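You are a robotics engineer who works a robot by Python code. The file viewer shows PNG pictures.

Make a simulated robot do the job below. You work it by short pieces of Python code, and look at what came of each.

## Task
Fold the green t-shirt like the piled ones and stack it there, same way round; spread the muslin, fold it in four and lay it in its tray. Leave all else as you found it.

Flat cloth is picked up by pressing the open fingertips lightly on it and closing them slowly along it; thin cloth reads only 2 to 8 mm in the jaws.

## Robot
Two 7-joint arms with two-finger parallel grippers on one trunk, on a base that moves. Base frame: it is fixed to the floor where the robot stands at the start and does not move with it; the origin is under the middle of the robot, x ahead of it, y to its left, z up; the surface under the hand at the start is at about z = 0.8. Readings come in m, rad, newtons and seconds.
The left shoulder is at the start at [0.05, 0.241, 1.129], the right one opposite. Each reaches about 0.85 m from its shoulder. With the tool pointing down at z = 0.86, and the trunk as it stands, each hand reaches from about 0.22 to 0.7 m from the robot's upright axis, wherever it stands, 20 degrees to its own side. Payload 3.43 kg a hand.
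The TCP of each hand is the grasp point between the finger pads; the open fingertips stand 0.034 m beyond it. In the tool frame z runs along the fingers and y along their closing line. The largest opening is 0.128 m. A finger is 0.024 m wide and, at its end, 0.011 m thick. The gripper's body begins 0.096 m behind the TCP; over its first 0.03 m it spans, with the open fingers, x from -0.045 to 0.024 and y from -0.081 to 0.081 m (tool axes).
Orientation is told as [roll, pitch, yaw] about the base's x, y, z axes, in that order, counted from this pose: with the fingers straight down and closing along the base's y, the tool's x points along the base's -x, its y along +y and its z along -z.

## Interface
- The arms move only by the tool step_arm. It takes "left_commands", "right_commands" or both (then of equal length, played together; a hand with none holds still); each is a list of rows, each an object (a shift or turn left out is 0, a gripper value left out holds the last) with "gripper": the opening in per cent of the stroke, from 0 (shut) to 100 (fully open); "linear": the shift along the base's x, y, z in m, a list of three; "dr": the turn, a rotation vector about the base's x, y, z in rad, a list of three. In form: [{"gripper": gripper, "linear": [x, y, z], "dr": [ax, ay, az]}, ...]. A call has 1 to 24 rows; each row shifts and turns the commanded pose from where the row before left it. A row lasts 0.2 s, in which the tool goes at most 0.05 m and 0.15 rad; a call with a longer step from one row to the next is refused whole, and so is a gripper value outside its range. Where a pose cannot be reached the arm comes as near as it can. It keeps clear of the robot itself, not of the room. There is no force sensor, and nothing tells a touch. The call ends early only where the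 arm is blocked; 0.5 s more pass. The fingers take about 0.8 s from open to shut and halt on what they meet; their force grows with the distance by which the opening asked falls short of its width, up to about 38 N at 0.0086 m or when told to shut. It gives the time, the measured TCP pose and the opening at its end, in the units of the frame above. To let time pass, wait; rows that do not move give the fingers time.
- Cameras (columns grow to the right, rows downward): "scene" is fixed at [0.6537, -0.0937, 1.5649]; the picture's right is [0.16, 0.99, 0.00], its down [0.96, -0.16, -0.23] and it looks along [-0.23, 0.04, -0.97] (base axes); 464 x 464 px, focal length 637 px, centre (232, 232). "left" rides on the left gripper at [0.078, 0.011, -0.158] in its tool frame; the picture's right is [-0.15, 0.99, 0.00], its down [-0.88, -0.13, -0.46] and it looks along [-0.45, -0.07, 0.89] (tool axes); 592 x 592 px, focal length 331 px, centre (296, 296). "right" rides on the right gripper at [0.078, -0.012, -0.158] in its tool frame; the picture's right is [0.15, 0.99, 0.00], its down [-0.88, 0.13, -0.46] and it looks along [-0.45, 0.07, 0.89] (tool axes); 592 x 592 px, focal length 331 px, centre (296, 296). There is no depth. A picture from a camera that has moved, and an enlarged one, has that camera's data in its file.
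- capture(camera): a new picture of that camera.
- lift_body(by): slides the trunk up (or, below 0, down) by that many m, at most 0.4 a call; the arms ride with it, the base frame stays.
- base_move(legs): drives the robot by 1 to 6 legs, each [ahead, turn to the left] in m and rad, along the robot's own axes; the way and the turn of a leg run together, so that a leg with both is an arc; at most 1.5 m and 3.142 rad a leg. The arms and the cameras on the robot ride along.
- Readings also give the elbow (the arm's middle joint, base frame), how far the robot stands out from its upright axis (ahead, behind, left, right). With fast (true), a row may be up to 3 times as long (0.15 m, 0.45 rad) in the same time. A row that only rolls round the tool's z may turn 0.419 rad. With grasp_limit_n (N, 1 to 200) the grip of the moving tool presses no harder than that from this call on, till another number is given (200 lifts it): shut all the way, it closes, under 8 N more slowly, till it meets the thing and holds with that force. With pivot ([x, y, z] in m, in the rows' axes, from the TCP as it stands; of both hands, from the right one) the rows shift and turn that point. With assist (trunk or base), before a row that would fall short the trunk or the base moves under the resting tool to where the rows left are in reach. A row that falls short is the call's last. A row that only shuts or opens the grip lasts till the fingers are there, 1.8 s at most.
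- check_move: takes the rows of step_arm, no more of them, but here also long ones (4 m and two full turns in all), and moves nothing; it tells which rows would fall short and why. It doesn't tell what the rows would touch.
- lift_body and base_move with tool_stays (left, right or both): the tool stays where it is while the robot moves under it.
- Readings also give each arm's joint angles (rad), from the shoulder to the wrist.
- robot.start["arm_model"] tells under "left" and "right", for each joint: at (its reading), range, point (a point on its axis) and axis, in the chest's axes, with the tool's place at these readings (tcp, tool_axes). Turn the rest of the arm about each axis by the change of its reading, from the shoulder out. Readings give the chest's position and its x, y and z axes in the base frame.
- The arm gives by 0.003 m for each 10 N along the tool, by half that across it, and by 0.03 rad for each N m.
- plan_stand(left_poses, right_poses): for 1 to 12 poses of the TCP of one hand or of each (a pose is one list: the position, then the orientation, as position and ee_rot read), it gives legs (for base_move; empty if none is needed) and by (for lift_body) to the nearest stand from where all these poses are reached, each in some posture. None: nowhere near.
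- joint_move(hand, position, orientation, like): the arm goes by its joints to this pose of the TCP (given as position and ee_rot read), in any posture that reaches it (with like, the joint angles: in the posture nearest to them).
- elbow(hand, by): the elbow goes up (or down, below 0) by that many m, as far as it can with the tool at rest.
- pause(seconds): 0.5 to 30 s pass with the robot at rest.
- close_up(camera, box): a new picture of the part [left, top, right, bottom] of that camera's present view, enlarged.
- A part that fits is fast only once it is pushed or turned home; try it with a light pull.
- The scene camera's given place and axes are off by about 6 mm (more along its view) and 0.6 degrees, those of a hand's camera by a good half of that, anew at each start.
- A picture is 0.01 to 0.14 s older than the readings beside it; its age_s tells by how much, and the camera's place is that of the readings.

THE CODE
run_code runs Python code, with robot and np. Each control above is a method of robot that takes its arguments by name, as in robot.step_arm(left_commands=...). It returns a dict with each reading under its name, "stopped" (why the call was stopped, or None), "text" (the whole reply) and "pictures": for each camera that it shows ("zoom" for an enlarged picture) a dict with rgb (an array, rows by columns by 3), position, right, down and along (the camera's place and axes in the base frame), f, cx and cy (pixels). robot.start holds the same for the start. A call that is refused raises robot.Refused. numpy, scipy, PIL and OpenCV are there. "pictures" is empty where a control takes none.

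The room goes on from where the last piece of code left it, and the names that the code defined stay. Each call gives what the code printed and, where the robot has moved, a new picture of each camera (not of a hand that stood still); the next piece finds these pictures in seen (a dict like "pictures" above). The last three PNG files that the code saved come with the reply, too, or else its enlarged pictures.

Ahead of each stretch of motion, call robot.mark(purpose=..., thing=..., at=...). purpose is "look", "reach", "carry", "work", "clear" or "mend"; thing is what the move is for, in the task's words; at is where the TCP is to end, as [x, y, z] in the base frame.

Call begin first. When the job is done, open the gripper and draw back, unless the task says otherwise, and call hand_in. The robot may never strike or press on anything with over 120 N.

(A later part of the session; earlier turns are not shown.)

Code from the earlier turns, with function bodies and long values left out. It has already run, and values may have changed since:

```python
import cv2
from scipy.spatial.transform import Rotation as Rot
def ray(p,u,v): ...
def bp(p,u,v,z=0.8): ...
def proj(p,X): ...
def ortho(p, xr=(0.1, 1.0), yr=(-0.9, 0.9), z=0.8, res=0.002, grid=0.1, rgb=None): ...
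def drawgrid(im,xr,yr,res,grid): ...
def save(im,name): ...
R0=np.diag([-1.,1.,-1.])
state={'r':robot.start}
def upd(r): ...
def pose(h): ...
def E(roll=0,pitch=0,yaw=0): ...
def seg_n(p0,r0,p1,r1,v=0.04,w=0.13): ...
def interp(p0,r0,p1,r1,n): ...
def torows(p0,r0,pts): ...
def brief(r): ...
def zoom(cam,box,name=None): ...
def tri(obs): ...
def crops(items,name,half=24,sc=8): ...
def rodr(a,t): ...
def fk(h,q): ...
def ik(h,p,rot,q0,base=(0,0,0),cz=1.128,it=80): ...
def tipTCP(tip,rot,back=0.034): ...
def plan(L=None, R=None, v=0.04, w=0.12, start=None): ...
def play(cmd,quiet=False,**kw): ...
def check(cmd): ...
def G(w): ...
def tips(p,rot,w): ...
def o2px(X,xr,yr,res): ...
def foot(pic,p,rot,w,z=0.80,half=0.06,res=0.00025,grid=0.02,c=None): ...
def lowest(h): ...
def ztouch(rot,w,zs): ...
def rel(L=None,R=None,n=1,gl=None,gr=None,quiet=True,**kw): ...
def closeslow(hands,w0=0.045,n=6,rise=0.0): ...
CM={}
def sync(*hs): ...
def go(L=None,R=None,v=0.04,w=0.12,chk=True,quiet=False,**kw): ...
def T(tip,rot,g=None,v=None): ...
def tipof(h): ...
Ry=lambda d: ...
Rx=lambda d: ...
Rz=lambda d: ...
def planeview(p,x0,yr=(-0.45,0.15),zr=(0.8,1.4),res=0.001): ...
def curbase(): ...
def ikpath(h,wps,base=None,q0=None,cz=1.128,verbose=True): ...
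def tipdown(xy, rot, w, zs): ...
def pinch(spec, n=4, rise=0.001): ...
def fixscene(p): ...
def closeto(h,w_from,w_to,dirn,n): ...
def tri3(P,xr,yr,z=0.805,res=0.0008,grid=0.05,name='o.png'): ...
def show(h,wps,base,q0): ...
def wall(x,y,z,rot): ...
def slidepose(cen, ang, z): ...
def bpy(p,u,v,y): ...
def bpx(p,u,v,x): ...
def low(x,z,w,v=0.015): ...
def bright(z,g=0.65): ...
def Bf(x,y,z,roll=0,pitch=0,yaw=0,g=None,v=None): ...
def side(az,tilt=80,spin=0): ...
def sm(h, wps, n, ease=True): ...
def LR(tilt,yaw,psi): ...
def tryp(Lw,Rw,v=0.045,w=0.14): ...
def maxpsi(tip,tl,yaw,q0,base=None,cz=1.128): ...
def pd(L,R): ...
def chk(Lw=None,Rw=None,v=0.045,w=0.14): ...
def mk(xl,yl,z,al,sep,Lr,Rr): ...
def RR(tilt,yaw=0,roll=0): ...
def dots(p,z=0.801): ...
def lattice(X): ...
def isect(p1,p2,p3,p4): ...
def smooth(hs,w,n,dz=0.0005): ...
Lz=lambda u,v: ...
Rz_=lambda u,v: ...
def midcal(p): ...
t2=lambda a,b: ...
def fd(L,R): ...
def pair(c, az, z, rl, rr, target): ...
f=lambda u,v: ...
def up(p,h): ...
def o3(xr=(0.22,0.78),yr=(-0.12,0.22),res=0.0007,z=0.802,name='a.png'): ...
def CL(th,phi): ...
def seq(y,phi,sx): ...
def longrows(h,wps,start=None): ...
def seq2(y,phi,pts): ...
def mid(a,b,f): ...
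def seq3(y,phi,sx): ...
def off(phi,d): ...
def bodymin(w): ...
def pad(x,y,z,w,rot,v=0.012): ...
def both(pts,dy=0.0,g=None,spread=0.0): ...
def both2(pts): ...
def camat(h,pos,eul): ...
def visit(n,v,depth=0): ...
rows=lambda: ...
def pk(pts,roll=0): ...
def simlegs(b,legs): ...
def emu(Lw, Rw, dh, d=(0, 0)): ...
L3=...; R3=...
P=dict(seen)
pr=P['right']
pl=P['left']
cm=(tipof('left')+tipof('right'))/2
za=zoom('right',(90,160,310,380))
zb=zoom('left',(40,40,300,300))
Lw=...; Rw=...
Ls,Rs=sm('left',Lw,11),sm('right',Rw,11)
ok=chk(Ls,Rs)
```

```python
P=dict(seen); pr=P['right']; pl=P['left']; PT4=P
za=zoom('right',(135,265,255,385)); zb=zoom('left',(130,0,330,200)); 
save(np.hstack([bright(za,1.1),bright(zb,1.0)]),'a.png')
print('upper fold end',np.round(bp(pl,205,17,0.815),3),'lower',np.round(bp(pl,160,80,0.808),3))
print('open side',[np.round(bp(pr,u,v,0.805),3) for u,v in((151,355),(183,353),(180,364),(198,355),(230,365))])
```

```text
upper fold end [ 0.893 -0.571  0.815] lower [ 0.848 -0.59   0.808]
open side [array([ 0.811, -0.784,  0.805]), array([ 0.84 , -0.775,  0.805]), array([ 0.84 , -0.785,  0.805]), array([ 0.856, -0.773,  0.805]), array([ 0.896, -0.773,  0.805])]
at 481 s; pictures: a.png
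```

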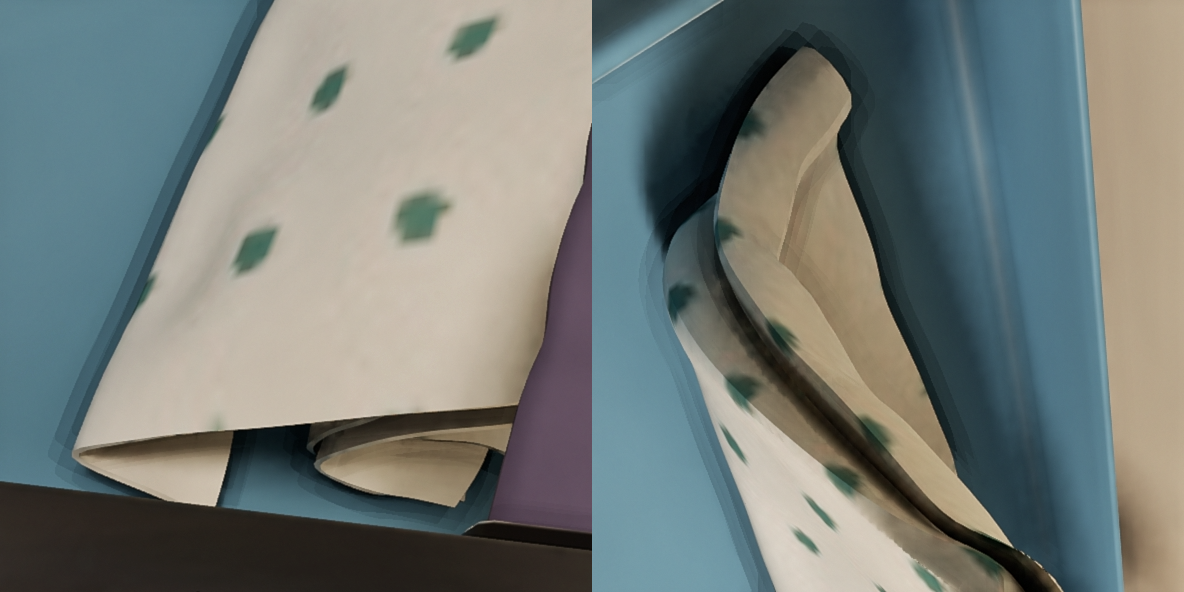

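```python
for xt,th in((0.90,30),(0.905,28),(0.91,25),(0.895,33)):
    Lw,Rw=pk([(0.83,-0.686,0.995,42,-0.5),(0.87,-0.686,1.02,th+3,-0.5),(xt,-0.686,1.012,th,-0.5),(xt-0.012,-0.686,0.99,th,-0.5),(xt-0.028,-0.686,0.968,th+3,-0.5),(0.84,-0.686,0.94,40,-0.5),(0.78,-0.686,0.89,48,-0.5),(0.715,-0.686,0.84,52,-0.5)])
    print(xt,th,chk(Lw,Rw))
```

```text
0.9 30 (True, '11 rows: every row is in reach')
0.905 28 (True, '12 rows: every row is in reach')
0.91 25 (True, '12 rows: every row is in reach')
0.895 33 (True, '11 rows: every row is in reach')
at 481 s; pictures: scene
```

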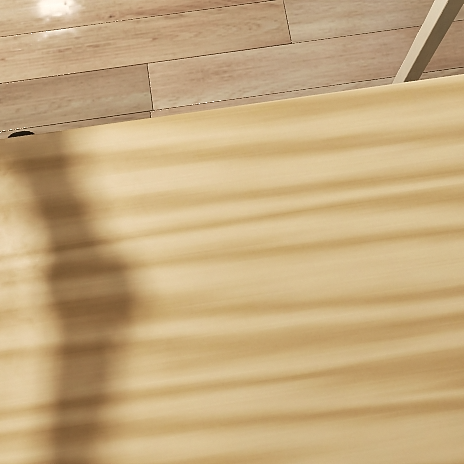

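```python
Lw,Rw=pk([(0.828,-0.686,0.997,43,-0.5),(0.862,-0.686,1.018,36,-0.5),(0.903,-0.686,1.014,30,-0.5)])
Ls,Rs=sm('left',Lw,10),sm('right',Rw,10)
ok=chk(Ls,Rs); print(ok)
if ok[0]:
    robot.mark(purpose='mend',thing='the folded muslin (land its lower edge again in the tray)',at=Lw[-1][0].tolist())
    r=go(Ls,Rs,v=0.05,w=0.15,chk=False)
    za=zoom('right',(70,160,290,380)); zb=zoom('left',(20,30,280,290)); 
    save(np.hstack([bright(za,1.1),bright(zb,1.0)]),'a.png')
```

```text
(True, '10 rows: every row is in reach')
t 483.3 stopped: None
  left [0.879, -0.6096, 1.0271] [  66.9  -19.1 -125.3] w 0.0043 q [1.211, 0.257, -0.648, 0.89, -1.841, 0.831, 1.356] elb [0.4397, -0.3802, 1.0311]
  right [0.8831, -0.765, 1.0243] [ 69.4  22.1 -43.3] w 0.0044 q [1.491, 0.236, -1.365, 0.435, -0.67, 0.826, -2.398] elb [0.457, -0.9849, 1.1028]
  base [0.1009, -0.6917, 0.002] chest [0.1009, -0.6888, 1.1237] [-0.297, 0.104]
at 483 s; pictures: scene, right, left, a.png
```

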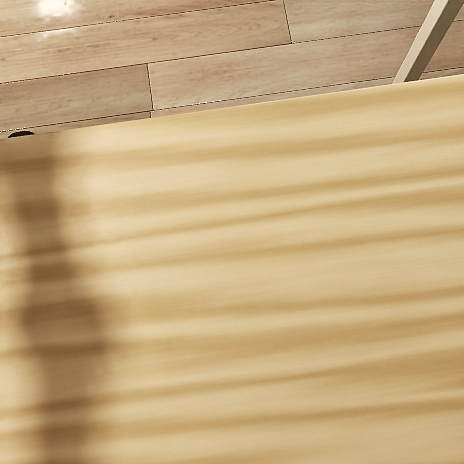

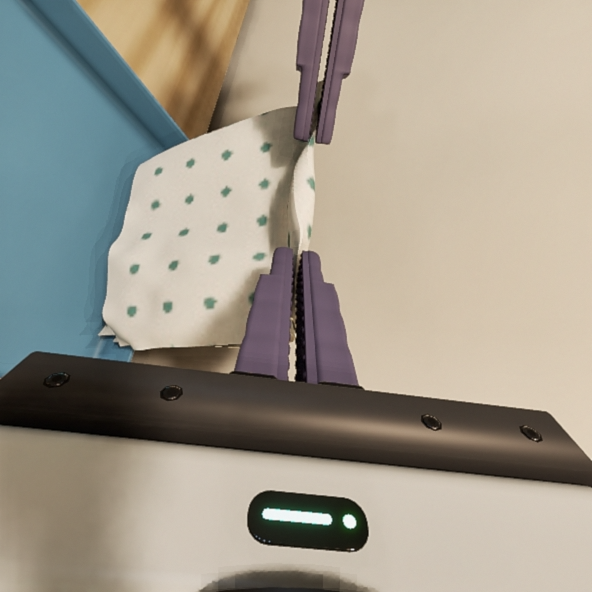

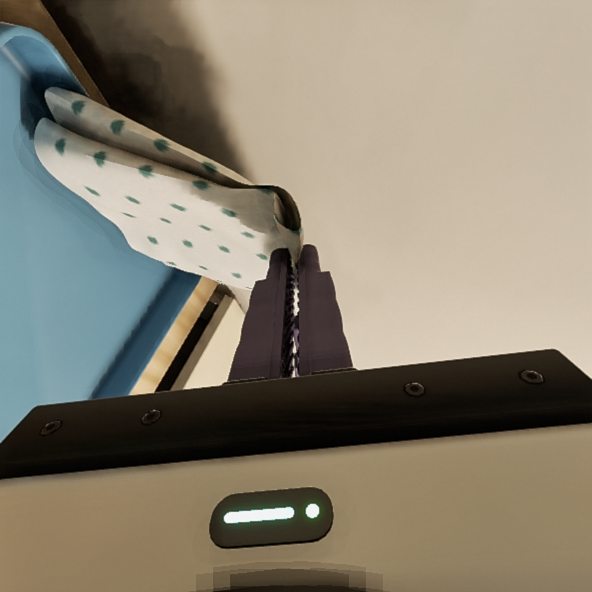

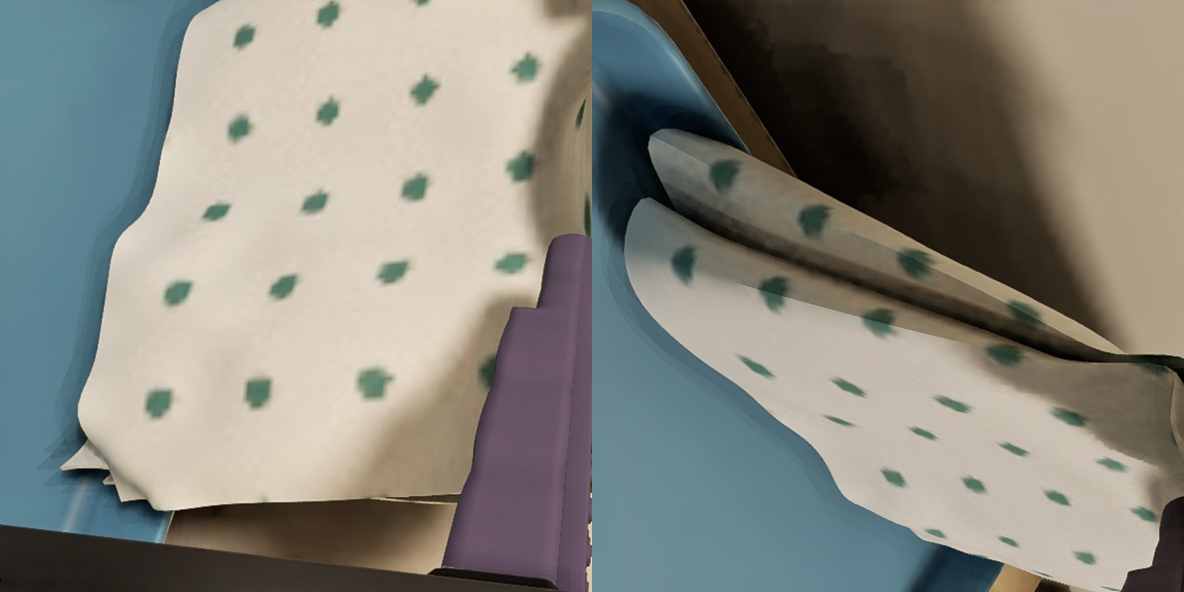

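```python
Lw,Rw=pk([(0.900,-0.686,1.004,30,-0.5),(0.885,-0.686,0.994,31,-0.5),(0.871,-0.686,0.977,33,-0.5),(0.848,-0.686,0.955,37,-0.5),(0.822,-0.686,0.932,42,-0.5)])
Ls,Rs=sm('left',Lw,10),sm('right',Rw,10)
ok=chk(Ls,Rs); print(ok)
if ok[0]:
    robot.mark(purpose='carry',thing='the folded muslin (lay it in its tray)',at=[0.70,-0.61,0.86])
    r=go(Ls,Rs,v=0.05,w=0.15,chk=False)
    za=zoom('right',(120,220,280,380)); zb=zoom('left',(110,0,370,260)); 
    save(np.hstack([bright(za,1.1),bright(zb,1.0)]),'a.png')
```

```text
(True, '10 rows: every row is in reach')
t 487.5 stopped: None
  left [0.8014, -0.6099, 0.9488] [  55.5  -25.6 -121.1] w 0.0043 q [0.99, 0.396, -0.675, 1.264, -1.95, 0.946, 1.691] elb [0.4071, -0.3391, 0.98]
  right [0.8065, -0.7642, 0.9465] [ 59.5  30.6 -47.8] w 0.0044 q [1.415, 0.527, -1.536, 1.025, -0.752, 0.611, -2.032] elb [0.425, -1.0709, 1.0846]
  base [0.1009, -0.6917, 0.002] chest [0.1008, -0.6891, 1.1265] [-0.297, 0.104]
at 488 s; pictures: scene, right, left, a.png
```

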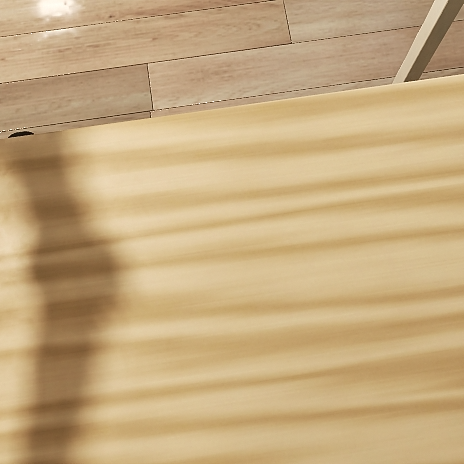

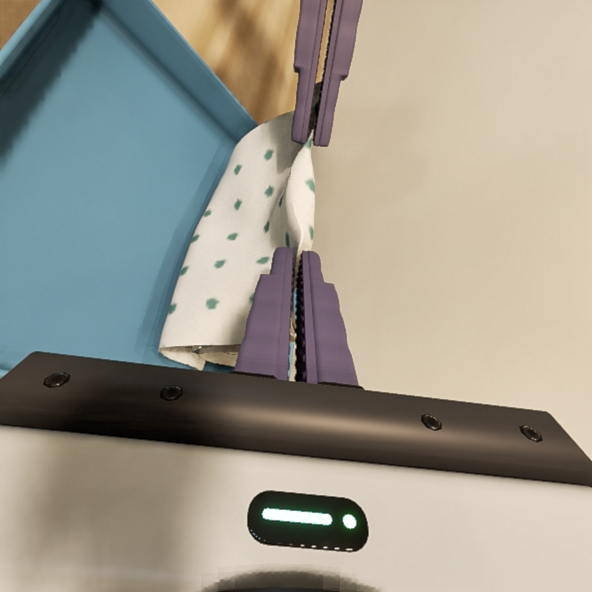

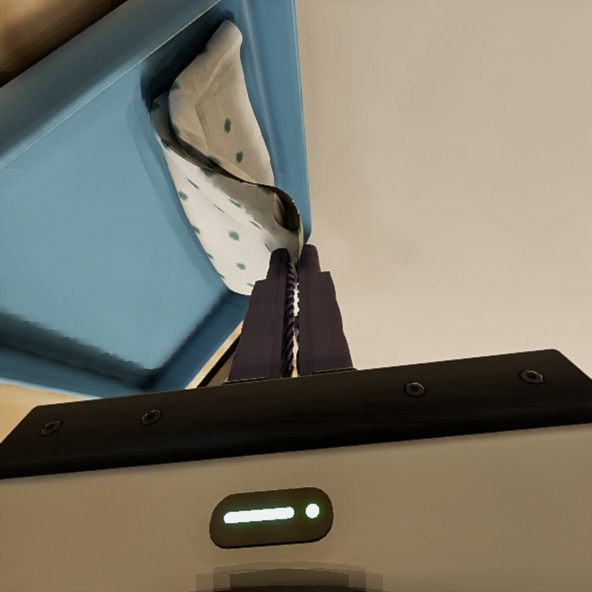

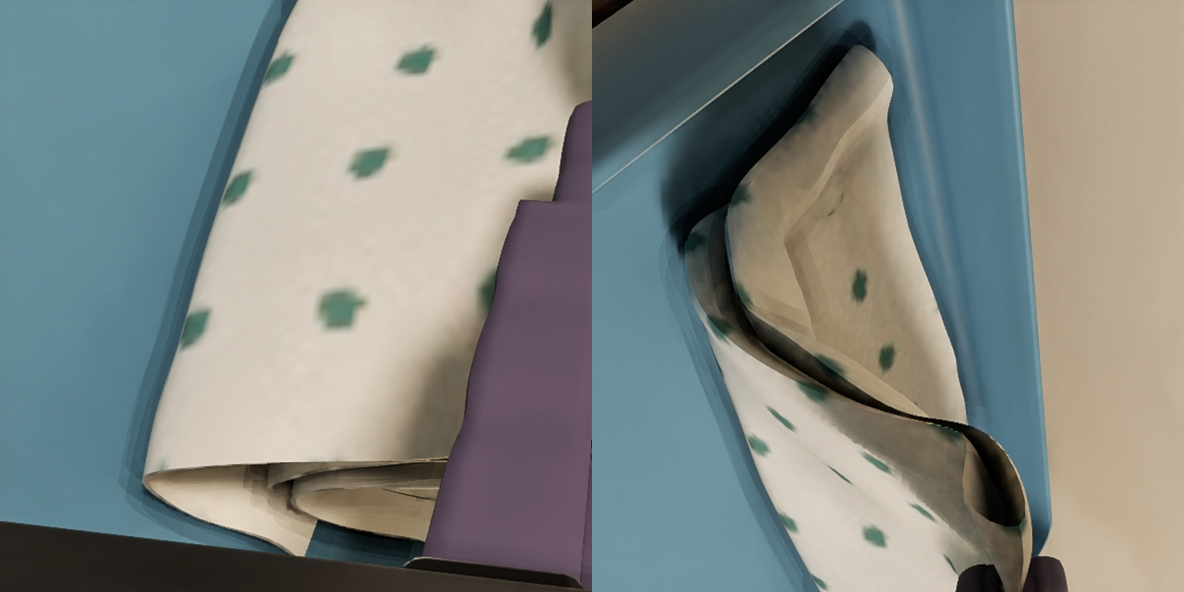

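```python
P=dict(seen); pr=P['right']; pl=P['left']; PT5=P
print('open side',[np.round(bp(za,u,v,0.805),3) for u,v in((145,480),(305,555),(318,520),(270,480),(295,500),(425,540))])
print('fold side',[np.round(bp(zb,u-592,v,z),3) for u,v,z in((862,45,0.815),(892,85,0.825),(690,240,0.81),(915,230,0.812),(965,420,0.81))])
```

```text
open side [array([ 0.821, -0.783,  0.805]), array([ 0.866, -0.789,  0.805]), array([ 0.868, -0.78 ,  0.805]), array([ 0.852, -0.775,  0.805]), array([ 0.86 , -0.778,  0.805]), array([ 0.903, -0.777,  0.805])]
fold side [array([ 0.917, -0.569,  0.815]), array([ 0.916, -0.576,  0.825]), array([ 0.845, -0.582,  0.81 ]), array([ 0.923, -0.63 ,  0.812]), array([ 0.928, -0.732,  0.81 ])]
at 488 s; pictures: none, as the robot has not moved
```

```python
Lw,Rw=pk([(0.79,-0.686,0.906,47,-0.5),(0.755,-0.686,0.876,53,-0.5),(0.721,-0.686,0.842,58,-0.5)])
_=ikpath('left',Lw); _=ikpath('right',Rw)
def fingerpts(w,wd):
    Rm=w[1].as_matrix()@R0; pts=[]
    for s in np.arange(0,0.13,0.005):
        t=0.011 if s<0.02 else 0.018+0.01*s/0.13
        for sg in(-1,1):
            for a_ in(-0.013,0,0.013): pts.append(w[0]+Rm@np.array([a_,sg*(wd/2+t),0.034-s]))
    return np.array(pts)
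def rimclear(w,wd):
    p=fingerpts(w,wd); out=(p[:,0]<0.676)|(p[:,1]>-0.544)|(p[:,1]<-0.817)
    return np.round(p[out,2].min()-0.84,3) if out.any() else None, np.round(p[:,2].min(),3), bodymin(w)
for w in(Lw[-1],Rw[-1]): print(rimclear(w,0.005),rimclear(w,0.025))
```

```text
left [ 0.77 -0.61  0.92] err 0.000 [ 0.93  0.43 -0.69  1.35 -1.96  0.99  1.78] elb [ 0.39 -0.33  0.97] wr [ 0.65 -0.46  1.06]
  left [ 0.74 -0.61  0.9 ] err 0.000 [ 0.87  0.47 -0.7   1.44 -1.95  1.04  1.87] elb [ 0.38 -0.32  0.96] wr [ 0.63 -0.46  1.04]
  left [ 0.71 -0.61  0.86] err 0.000 [ 0.8   0.5  -0.71  1.51 -1.95  1.06  1.94] elb [ 0.36 -0.31  0.94] wr [ 0.61 -0.46  1.02]
  right [ 0.78 -0.77  0.92] err 0.000 [ 1.4   0.61 -1.59  1.16 -0.76  0.57 -1.94] elb [ 0.41 -1.09  1.08] wr [ 0.67 -0.95  1.03]
  right [ 0.74 -0.77  0.89] err 0.000 [ 1.4   0.66 -1.66  1.27 -0.77  0.55 -1.84] elb [ 0.41 -1.1   1.08] wr [ 0.65 -0.95  1.01]
  right [ 0.71 -0.77  0.86] err 0.000 [ 1.37  0.7  -1.7   1.35 -0.77  0.53 -1.79] elb [ 0.4  -1.11  1.08] wr [ 0.63 -0.95  0.99]
(np.float64(0.027), np.float64(0.828), np.float64(0.87)) (np.float64(0.009), np.float64(0.822), np.float64(0.87))
(np.float64(0.025), np.float64(0.826), np.float64(0.841)) (np.float64(0.01), np.float64(0.821), np.float64(0.841))
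at 488 s; pictures: none, as the robot has not moved
```

```python
Ls,Rs=sm('left',Lw,8),sm('right',Rw,8)
ok=chk(Ls,Rs); print(ok)
if ok[0]:
    r=go(Ls,Rs,v=0.05,w=0.15,chk=False)
```

```text
(True, '8 rows: every row is in reach')
t 490.5 stopped: None
  left [0.7067, -0.6136, 0.8645] [  39.2  -33.  -113.3] w 0.0043 q [0.796, 0.513, -0.709, 1.532, -1.951, 1.066, 1.95] elb [0.36, -0.309, 0.9457]
  right [0.7113, -0.7653, 0.8612] [ 44.1  40.7 -56.9] w 0.0044 q [1.398, 0.688, -1.73, 1.351, -0.742, 0.525, -1.796] elb [0.3999, -1.1114, 1.0774]
  base [0.1009, -0.6917, 0.002] chest [0.1032, -0.6888, 1.1243] [-0.297, 0.104]
at 491 s; pictures: scene, right, left
```

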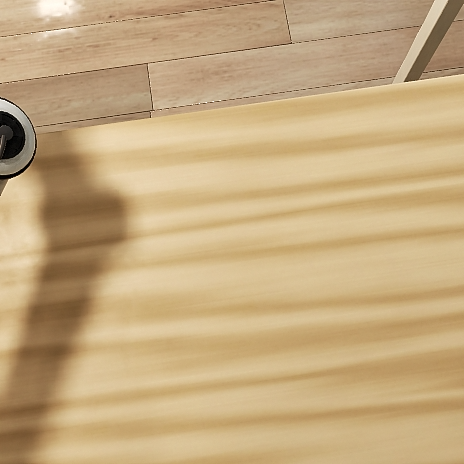

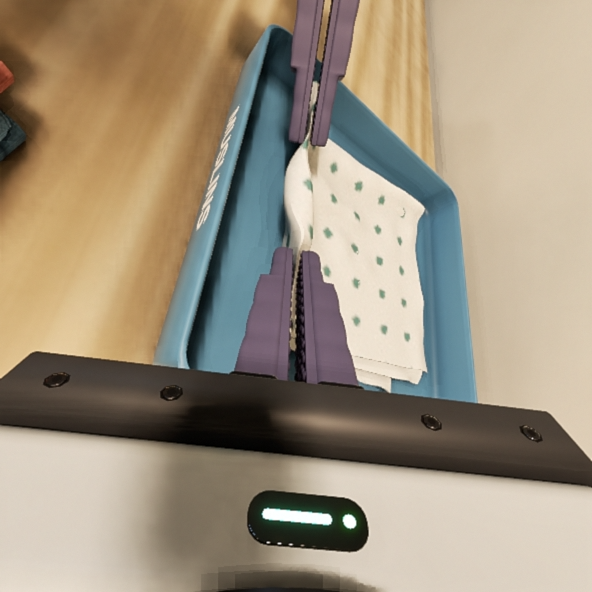

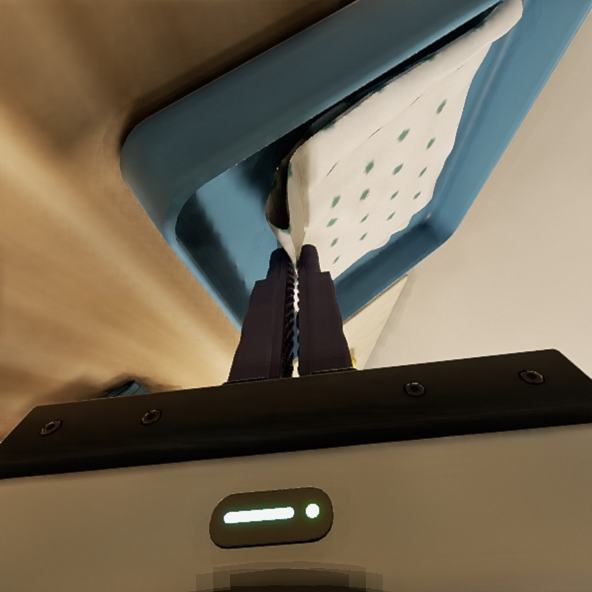

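```python
P=dict(seen); pr=P['right']; pl=P['left']; PT6=P
za=zoom('right',(240,130,510,400)); save(bright(za,1.1),'a.png')
print([np.round(bp(pr,u,v,z),3) for u,v,z in((425,208,0.825),(426,371,0.81),(421,382,0.808),(390,390,0.805),(360,358,0.81))])
save(ortho(pr,(0.62,1.0),(-0.88,-0.50),0.81,0.0006,0.05),'b.png')
```

```text
[array([ 0.906, -0.575,  0.825]), array([ 0.915, -0.761,  0.81 ]), array([ 0.908, -0.773,  0.808]), array([ 0.864, -0.788,  0.805]), array([ 0.819, -0.77 ,  0.81 ])]
at 491 s; pictures: a.png, b.png
```

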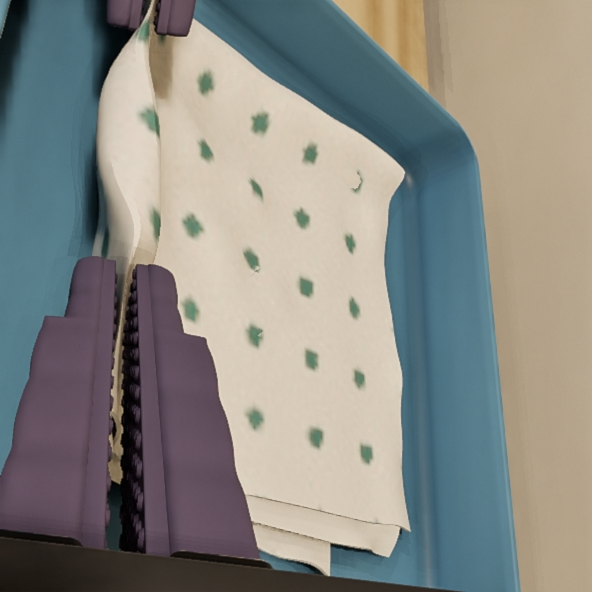

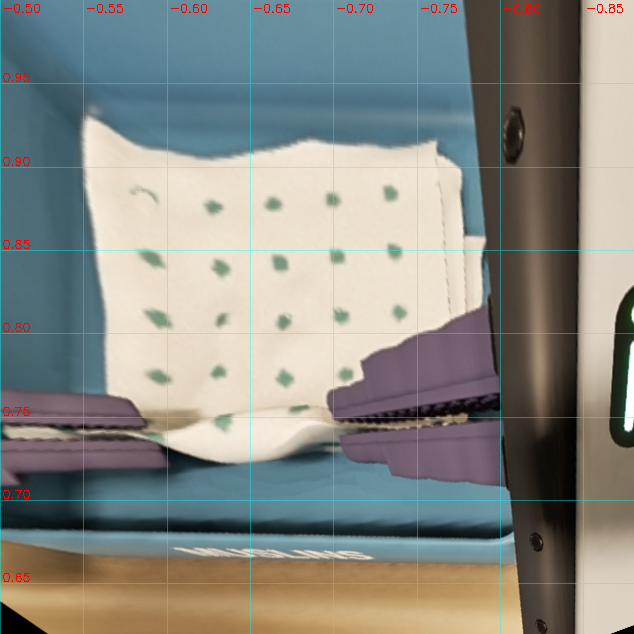

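```python
Lw,Rw=pk([(0.704,-0.686,0.847,63,-0.5)])
for w in(Lw[-1],Rw[-1]): print(rimclear(w,0.005),rimclear(w,0.016))
def back(w,d,dx,dz,g,v):
    return (w[0]+w[1].apply([0,0,d])+[dx,0,dz],w[1],g,v)
rel=[(0.002,0.002,0.001,G(0.014),0.004),(0.02,0.0,0.002,G(0.018),0.012),(0.055,-0.004,0.004,G(0.022),0.02)]
L4=[back(Lw[-1],*x) for x in rel]; R4=[back(Rw[-1],*x) for x in rel]
for w,x in zip(L4+R4,rel+rel): print(rimclear(w,x[3]*0.00128))
print(chk(Lw+L4,Rw+R4))
```

```text
(np.float64(0.013), np.float64(0.833), np.float64(0.885)) (np.float64(0.004), np.float64(0.831), np.float64(0.885))
(np.float64(0.013), np.float64(0.832), np.float64(0.854)) (np.float64(0.002), np.float64(0.829), np.float64(0.854))
(np.float64(0.01), np.float64(0.834), np.float64(0.888))
(np.float64(0.016), np.float64(0.846), np.float64(0.901))
(np.float64(0.031), np.float64(0.871), np.float64(0.927))
(np.float64(0.008), np.float64(0.832), np.float64(0.856))
(np.float64(0.01), np.float64(0.842), np.float64(0.867))
(np.float64(0.023), np.float64(0.863), np.float64(0.889))
(True, '6 rows: every row is in reach')
at 491 s; pictures: scene
```

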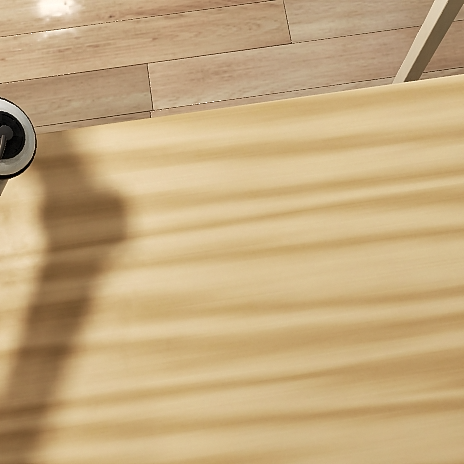

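```python
r=go(sm('left',Lw,3),sm('right',Rw,3),chk=False,quiet=True)
PT7={'right':robot.capture(camera='right')['pictures']['right']}
save(ortho(PT7['right'],(0.62,1.0),(-0.88,-0.50),0.81,0.0006,0.05),'b.png')
robot.mark(purpose='clear',thing='the folded muslin (let go in its tray)',at=L4[-1][0].tolist())
r=play({'left_commands':[dict(gripper=G(0.013))],'right_commands':[dict(gripper=G(0.013))]},quiet=True)
print(r['left_width'],r['right_width'])
r=go(L4[1:],R4[1:],chk=False)
```

```text
0.0132 0.0132
t 493.6 stopped: None
  left [0.6677, -0.5739, 0.9125] [  33.9  -34.5 -110.2] w 0.0224 q [0.806, 0.646, -0.641, 1.693, -1.84, 1.22, 2.058] elb [0.3479, -0.2718, 0.965]
  right [0.6759, -0.8074, 0.9006] [ 38.7  43.1 -60.8] w 0.0222 q [1.51, 0.855, -1.777, 1.515, -0.74, 0.611, -1.682] elb [0.3685, -1.1522, 1.1107]
  base [0.1009, -0.6917, 0.002] chest [0.1032, -0.688, 1.128] [-0.297, 0.104]
at 494 s; pictures: scene, right, left, b.png
```

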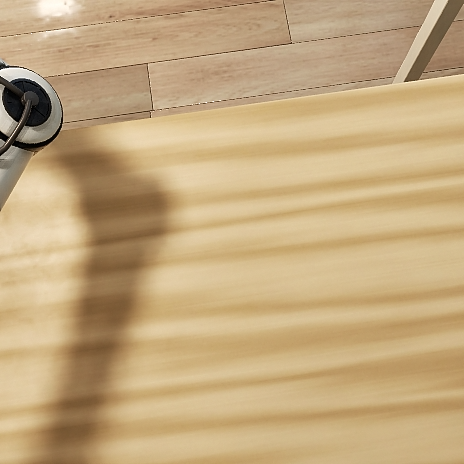

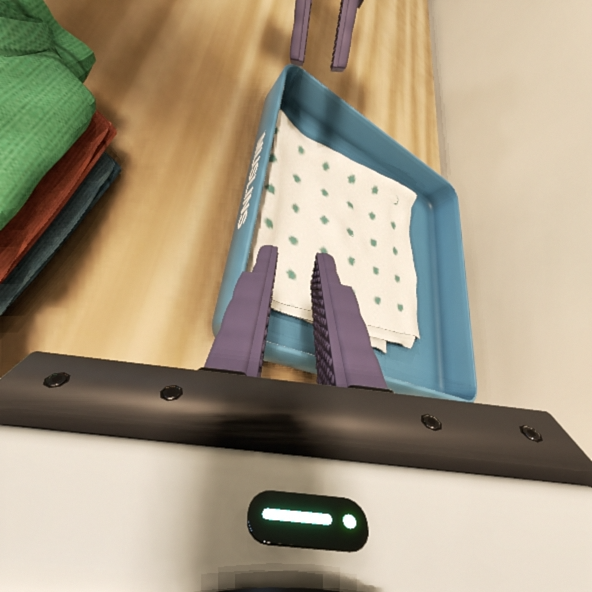

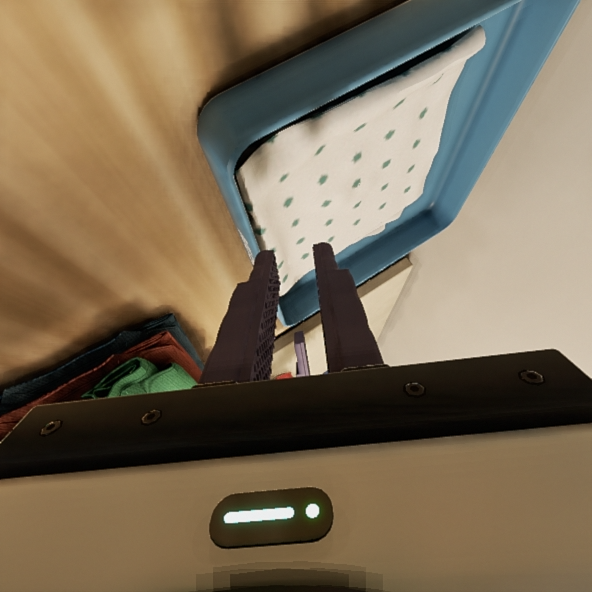

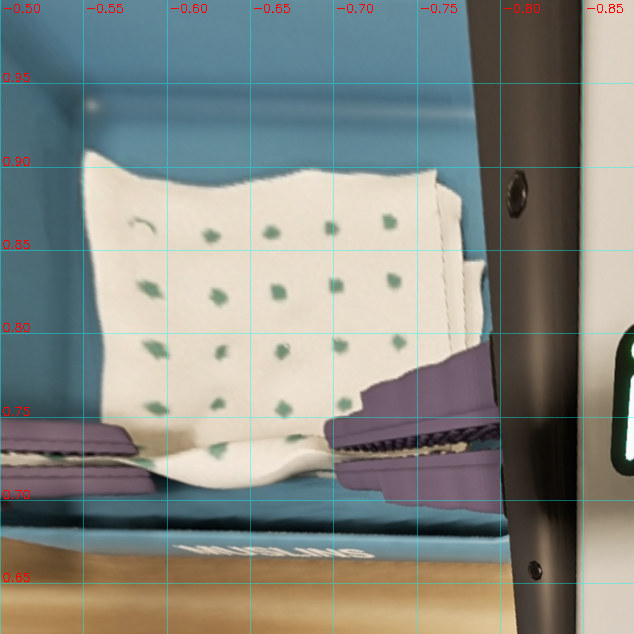

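```python
P=dict(seen); pr=P['right']; pl=P['left']; PT8=P
za=zoom('right',(200,60,500,420)); zb=zoom('left',(210,10,520,330)); 
save(bright(za,1.1),'a.png'); save(bright(zb,1.0),'c.png')
save(np.hstack([ortho(p,(0.62,1.0),(-0.88,-0.50),0.81,0.0006,0.05) for p in(pr,pl)]),'b.png')
for n,obs in dict(far_fold=[(pr,417,196),(pl,482,30)],near_fold=[(pr,282,111),(pl,238,170)],top_open=[(pr,419,337),(pl,422,192)],low_open=[(pr,386,353),(pl,384,232)]).items():
    print(n,tri(obs))
```

```text
far_fold (array([ 0.8876, -0.5703,  0.8206]), [[-2.1, 0.4], [3.9, 0.3]])
near_fold (array([ 0.6825, -0.5733,  0.8192]), [[-0.9, -0.3], [1.4, -0.3]])
top_open (array([ 0.8972, -0.7577,  0.8093]), [[0.3, -0.0], [-0.2, -0.1]])
low_open (array([ 0.8398, -0.7896,  0.8135]), [[0.6, -0.0], [-0.5, -0.1]])
at 494 s; pictures: a.png, c.png, b.png
```

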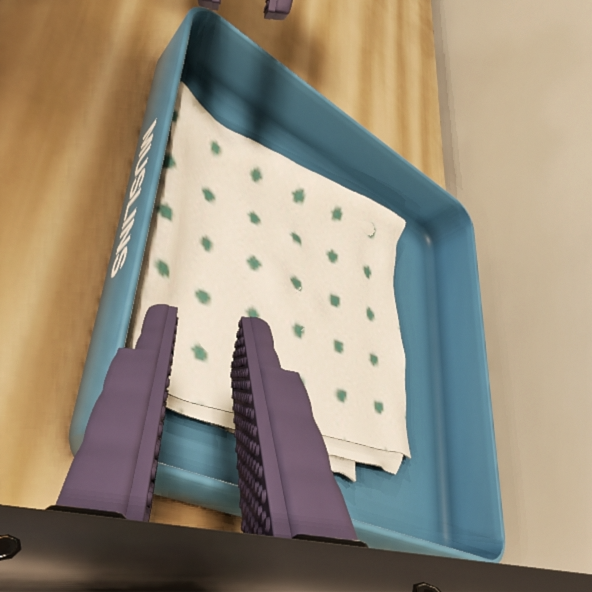

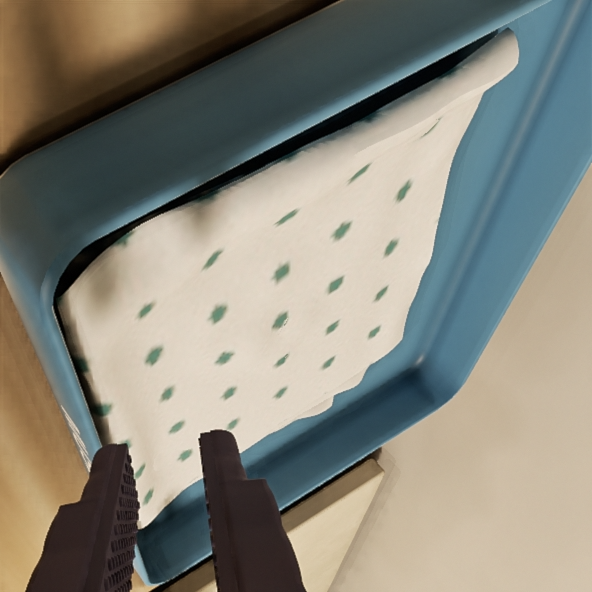

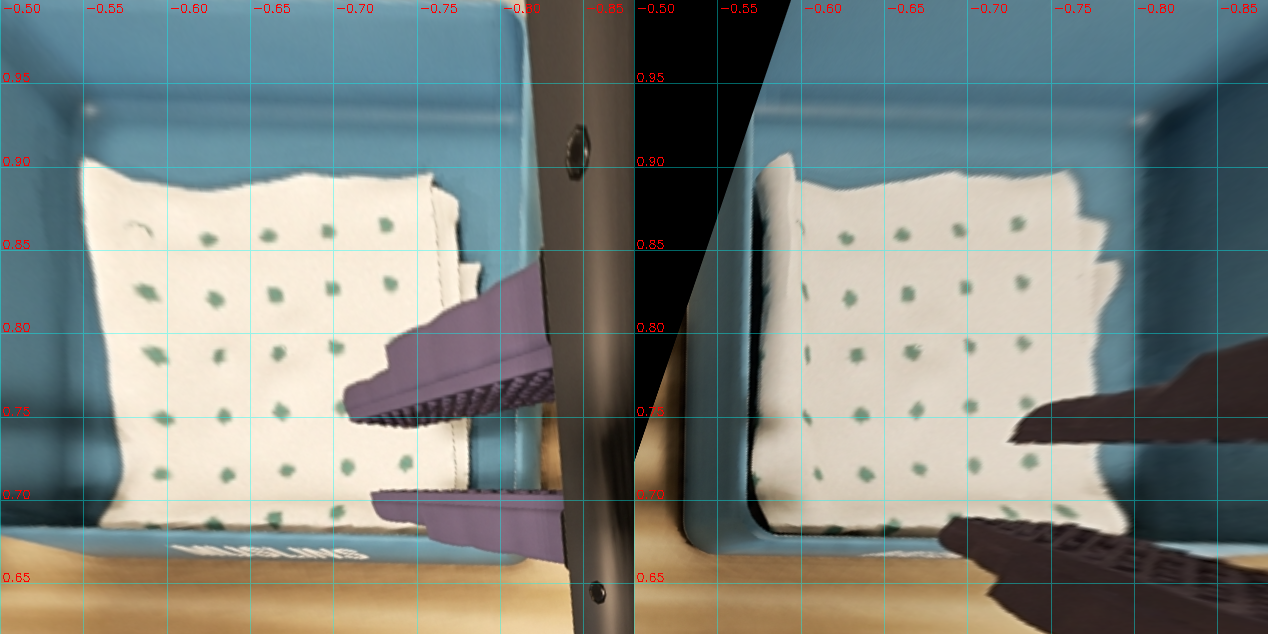

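```python
za=zoom('right',(330,270,440,380)); zb=zoom('left',(345,165,445,265)); 
save(np.hstack([bright(za,1.3),bright(zb,1.2)]),'a.png')
save(np.hstack([ortho(p,(0.78,0.93),(-0.84,-0.69),0.809,0.00025,0.02) for p in(za,zb)]),'b.png')
```

```text
at 494 s; pictures: a.png, b.png
```

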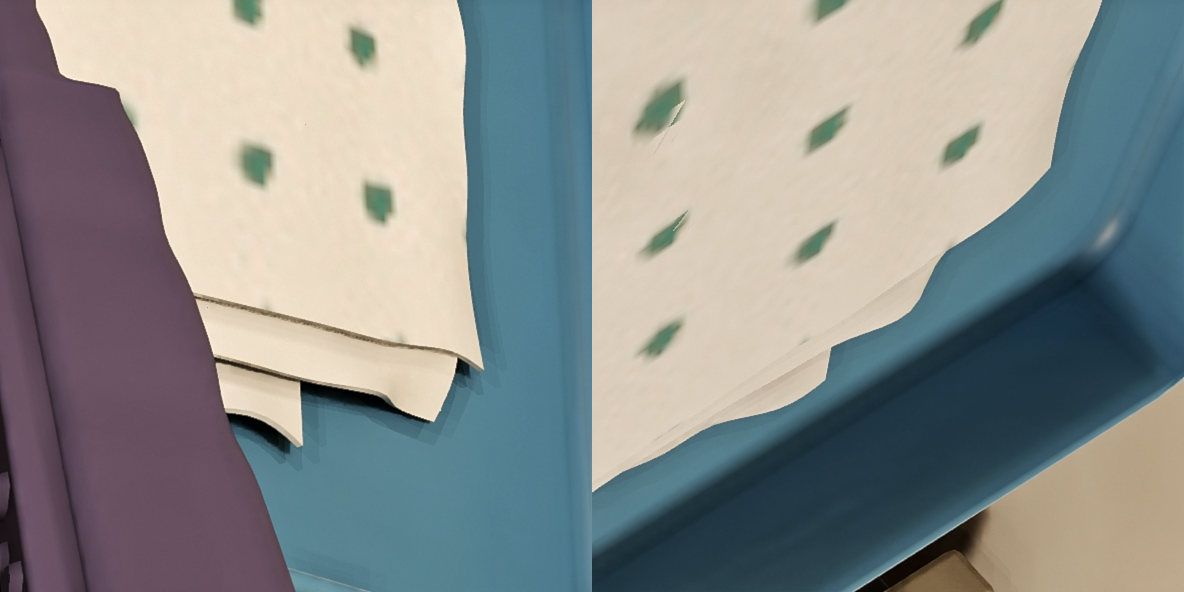

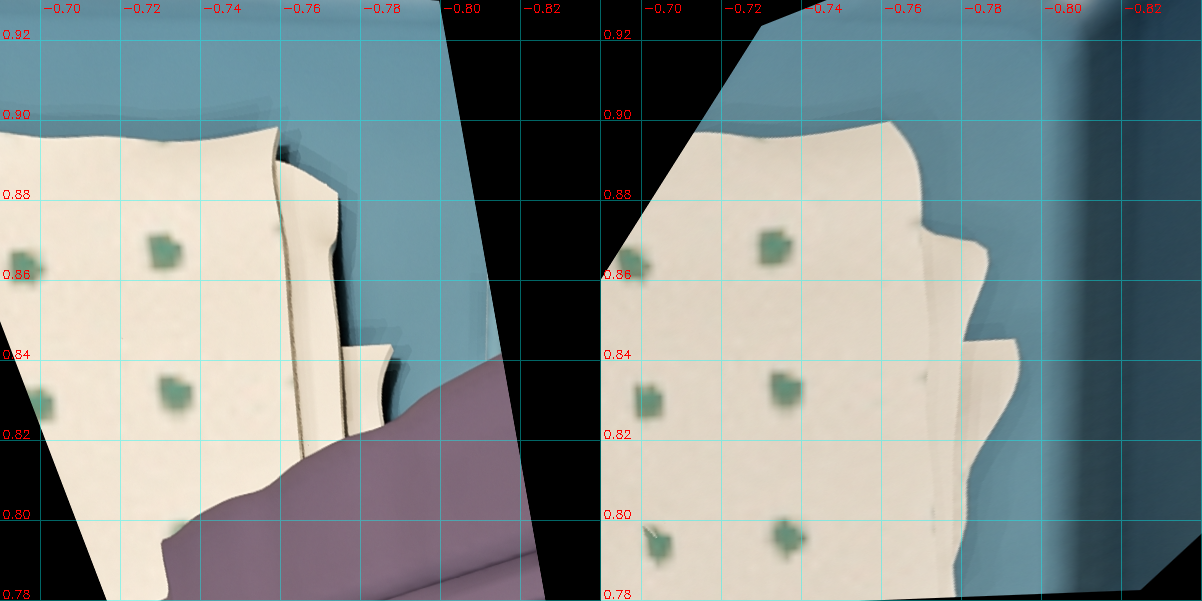

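```python
def dragpose(D,al,w,tilt=38,th=87,g=True,v=None):
    rot=Rz(al)*CL(th,-tilt); Rm=rot.as_matrix()@R0
    tx=Rm[:,0]; n=Rm[:,1] if Rm[0,1]>0 else -Rm[:,1]
    tip=np.array(D)+n*(w/2+0.0055)-tx*0.012
    return T(tip,rot,G(w) if g else None,v)
w_=dragpose((0.833,-0.784,0.805),22,0.04); print([np.round(t,4) for t in tips(w_[0],w_[1],0.04)])
def emuL(Lw,dh):
    b=curbase(); q=Rot.from_euler('z',-dh); o=np.array([b[0],b[1],0])
    f=lambda W:[(o+q.apply(w[0]-o),q*w[1]) for w in W]
    Rw=[CM['right']]*len(Lw)
    t=robot.check_move(left_commands=longrows('left',f(Lw)),right_commands=longrows('right',f(Rw)))['text']
    return '|'.join(l[:140] for l in t.split('\n'))
for dh in(-0.3,-0.35,-0.4):
  for tilt in(36,42):
    W=[CM['left'],dragpose((0.80,-0.74,0.87),15,0.04,tilt),dragpose((0.833,-0.784,0.83),22,0.04,tilt),dragpose((0.833,-0.784,0.803),22,0.04,tilt),dragpose((0.862,-0.785,0.803),28,0.012,tilt),dragpose((0.86,-0.78,0.85),28,0.012,tilt)]
    print(dh,tilt,emuL(W,dh),bodymin(W[3]))
```

```text
[array([[ 0.8445, -0.7998,  0.82  ],
       [ 0.8381, -0.7819,  0.8053],
       [ 0.8279, -0.7861,  0.8047],
       [ 0.8343, -0.8039,  0.8195]]), array([[ 0.8815, -0.7848,  0.8221],
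       [ 0.8751, -0.767 ,  0.8074],
       [ 0.8853, -0.7629,  0.808 ],
       [ 0.8917, -0.7807,  0.8227]])]
-0.3 36 every row is in reach 0.886
-0.3 42 every row is in reach 0.866
-0.35 36 every row is in reach 0.886
-0.35 42 every row is in reach 0.866
-0.4 36 every row is in reach 0.886
-0.4 42 every row is in reach 0.866
at 494 s; pictures: scene
```

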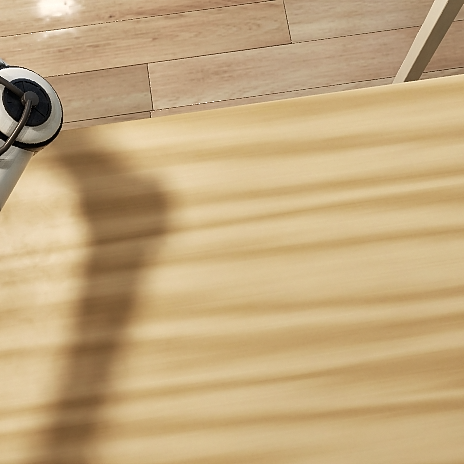

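```python
W=[dragpose((0.79,-0.72,0.875),14,0.04),dragpose((0.832,-0.782,0.835),22,0.04),dragpose((0.833,-0.784,0.822),22,0.04,v=0.012)]
robot.mark(purpose='mend',thing="the folded muslin (draw its bottom layer's corner level with the others)",at=dragpose((0.862,-0.785,0.805),28,0.012)[0].tolist())
r=upd(robot.base_move(legs=[[0.0,-0.32]],tool_stays='both')); brief(r); sync()
if not r['stopped']:
    Ls=sm('left',W,11)
    ok=chk(Ls); print(ok)
    if ok[0]:
        r=go(Ls,v=0.05,w=0.15,chk=False)
        za=zoom('right',(320,250,450,380)); zb=zoom('left',(216,170,376,330))
        save(np.hstack([bright(za,1.2),bright(zb,1.1)]),'a.png')
```

```text
t 497.1 stopped: None
  left [0.6677, -0.5757, 0.9115] [  33.5  -34.6 -110. ] w 0.0224 q [0.325, 1.199, -0.278, 1.99, -1.663, 0.981, 2.19] elb [0.3713, -0.2223, 1.0187]
  right [0.6761, -0.8071, 0.9015] [ 38.4  43.3 -60.8] w 0.0222 q [1.464, 0.3, -1.691, 1.059, -0.684, 0.824, -1.805] elb [0.3358, -1.0986, 1.0925]
  base [0.1038, -0.6908, -0.328] chest [0.1027, -0.6889, 1.1251] [-0.296, 0.105]
(True, '11 rows: every row is in reach')
t 500.2 stopped: None
  left [0.8519, -0.7624, 0.857] [  4.  -37.8 -70.4] w 0.0396 q [1.182, 0.279, -0.716, 0.681, -1.984, 1.145, 2.381] elb [0.518, -0.5011, 1.0243]
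  right [0.676, -0.8072, 0.9013] [ 38.4  43.4 -61.1] w 0.0222 q [1.464, 0.3, -1.691, 1.061, -0.684, 0.822, -1.803] elb [0.3358, -1.0986, 1.0925]
  base [0.1038, -0.6908, -0.328] chest [0.1027, -0.6889, 1.1251] [-0.296, 0.105]
at 500 s; pictures: scene, left, a.png
```

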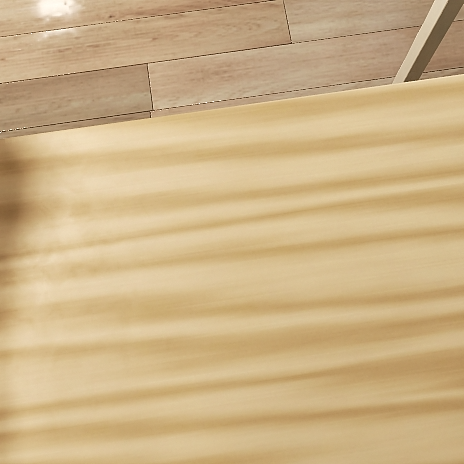

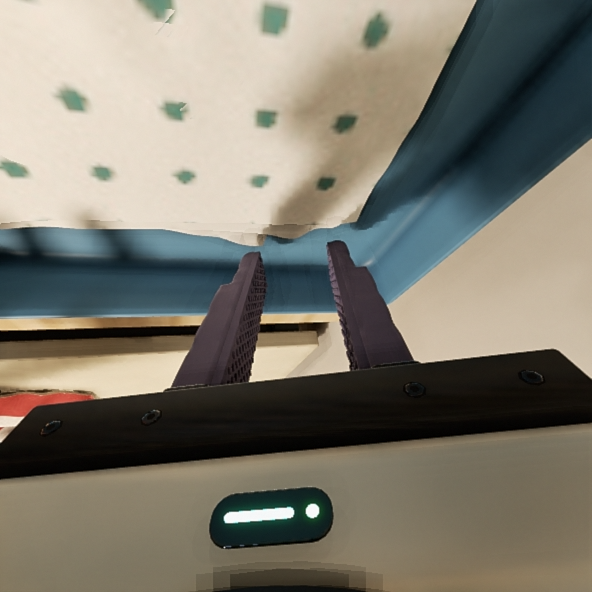

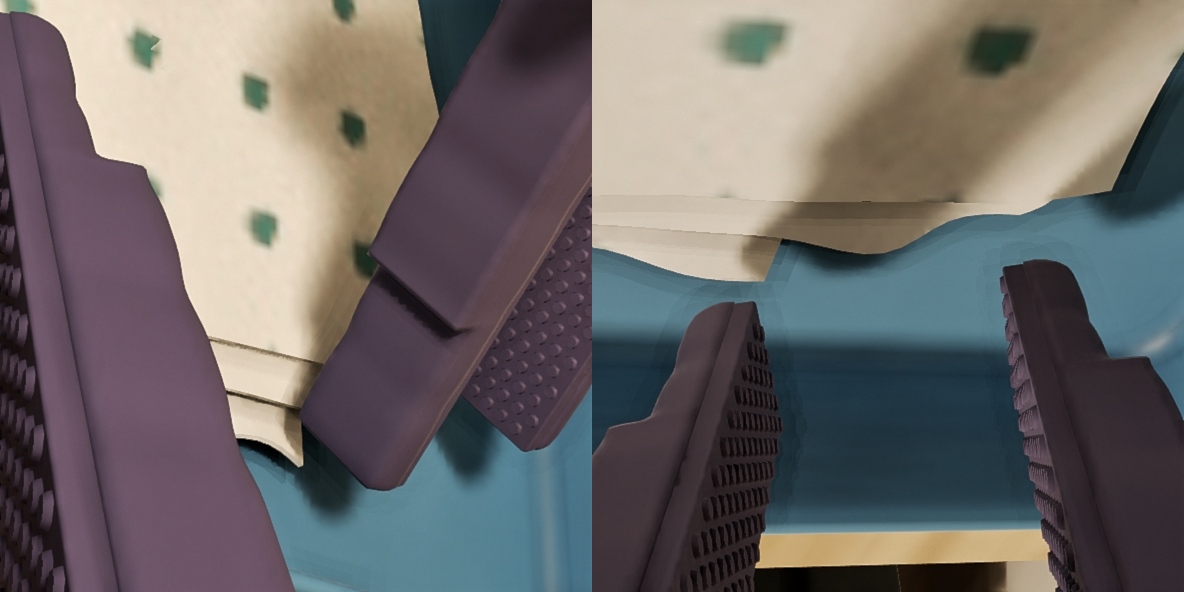

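```python
print('c4',tri([(za,302,466),(zb,765-592,281)]))
print('c4 meets c2 edge',tri([(za,300,409),(zb,782-592,238)]))
print('dot',tri([(za,263,228),(zb,755-592,43)]))
p,rot=pose('left'); TP=tips(p,rot,state['r']['left_width']); print([np.round(t,4) for t in TP])
ia=bright(za,1.2); ib=bright(zb,1.1)
for im,c in((ia,za),(ib,zb)):
    for t in TP:
        for dz,col in((0,(255,255,0)),(-0.016,(255,0,0))):
            q=proj(c,t+[0,0,dz]).astype(np.int32); cv2.polylines(im,[q],True,col,1)
save(np.hstack([ia,ib]),'a.png')
```

```text
c4 (array([ 0.843 , -0.79  ,  0.8106]), [[-1.4, -0.4], [1.3, 1.3]])
c4 meets c2 edge (array([ 0.8432, -0.777 ,  0.8105]), [[0.7, 0.3], [-0.6, -0.8]])
dot (array([ 0.8319, -0.7357,  0.8096]), [[-0.8, -0.2], [1.1, 1.0]])
[array([[ 0.846 , -0.7976,  0.8365],
       [ 0.8396, -0.7797,  0.8218],
       [ 0.8294, -0.7838,  0.8212],
       [ 0.8358, -0.8017,  0.8359]]), array([[ 0.8826, -0.7827,  0.8386],
       [ 0.8762, -0.7648,  0.8239],
       [ 0.8864, -0.7607,  0.8245],
       [ 0.8928, -0.7786,  0.8392]])]
at 500 s; pictures: a.png
```

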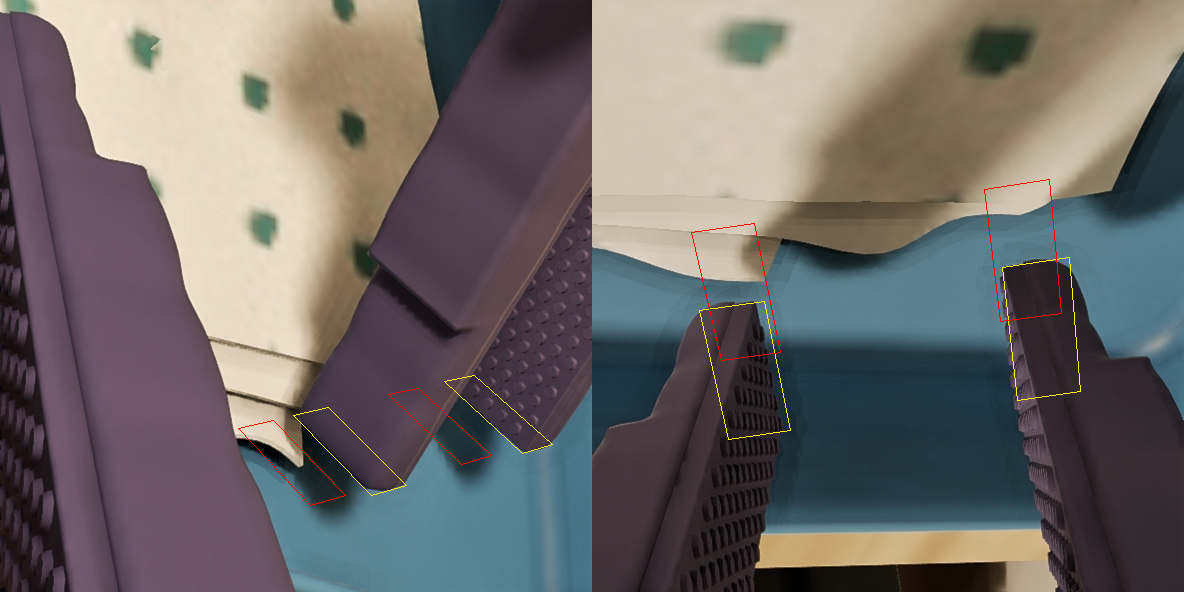

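```python
W=[dragpose((0.833,-0.785,0.810),22,0.04,v=0.012),dragpose((0.833,-0.785,0.8035),22,0.04,v=0.004)]
r=go(W,chk=False)
p,rot=pose('left'); print(np.round(p-CM['left'][0],4),[np.round(t[1:3].mean(0),4) for t in tips(p,rot,r['left_width'])])
za=zoom('right',(320,260,450,390)); zb=zoom('left',(216,170,376,330))
save(np.hstack([bright(za,1.0),bright(zb,1.0)]),'a.png')
```

```text
t 501.3 stopped: None
  left [0.8516, -0.7633, 0.8411] [  3.9 -37.9 -70.4] w 0.0396 q [1.166, 0.265, -0.716, 0.644, -1.979, 1.11, 2.349] elb [0.5158, -0.5019, 1.0185]
  right [0.6759, -0.8072, 0.9016] [ 38.4  43.4 -61.1] w 0.0222 q [1.464, 0.3, -1.691, 1.061, -0.684, 0.822, -1.803] elb [0.3358, -1.0986, 1.0925]
  base [0.1038, -0.6908, -0.328] chest [0.1025, -0.6889, 1.1251] [-0.296, 0.105]
[0.0009 0.0022 0.0021] [array([ 0.8342, -0.7827,  0.8056]), array([ 0.881 , -0.7638,  0.8083])]
at 501 s; pictures: scene, left, a.png
```

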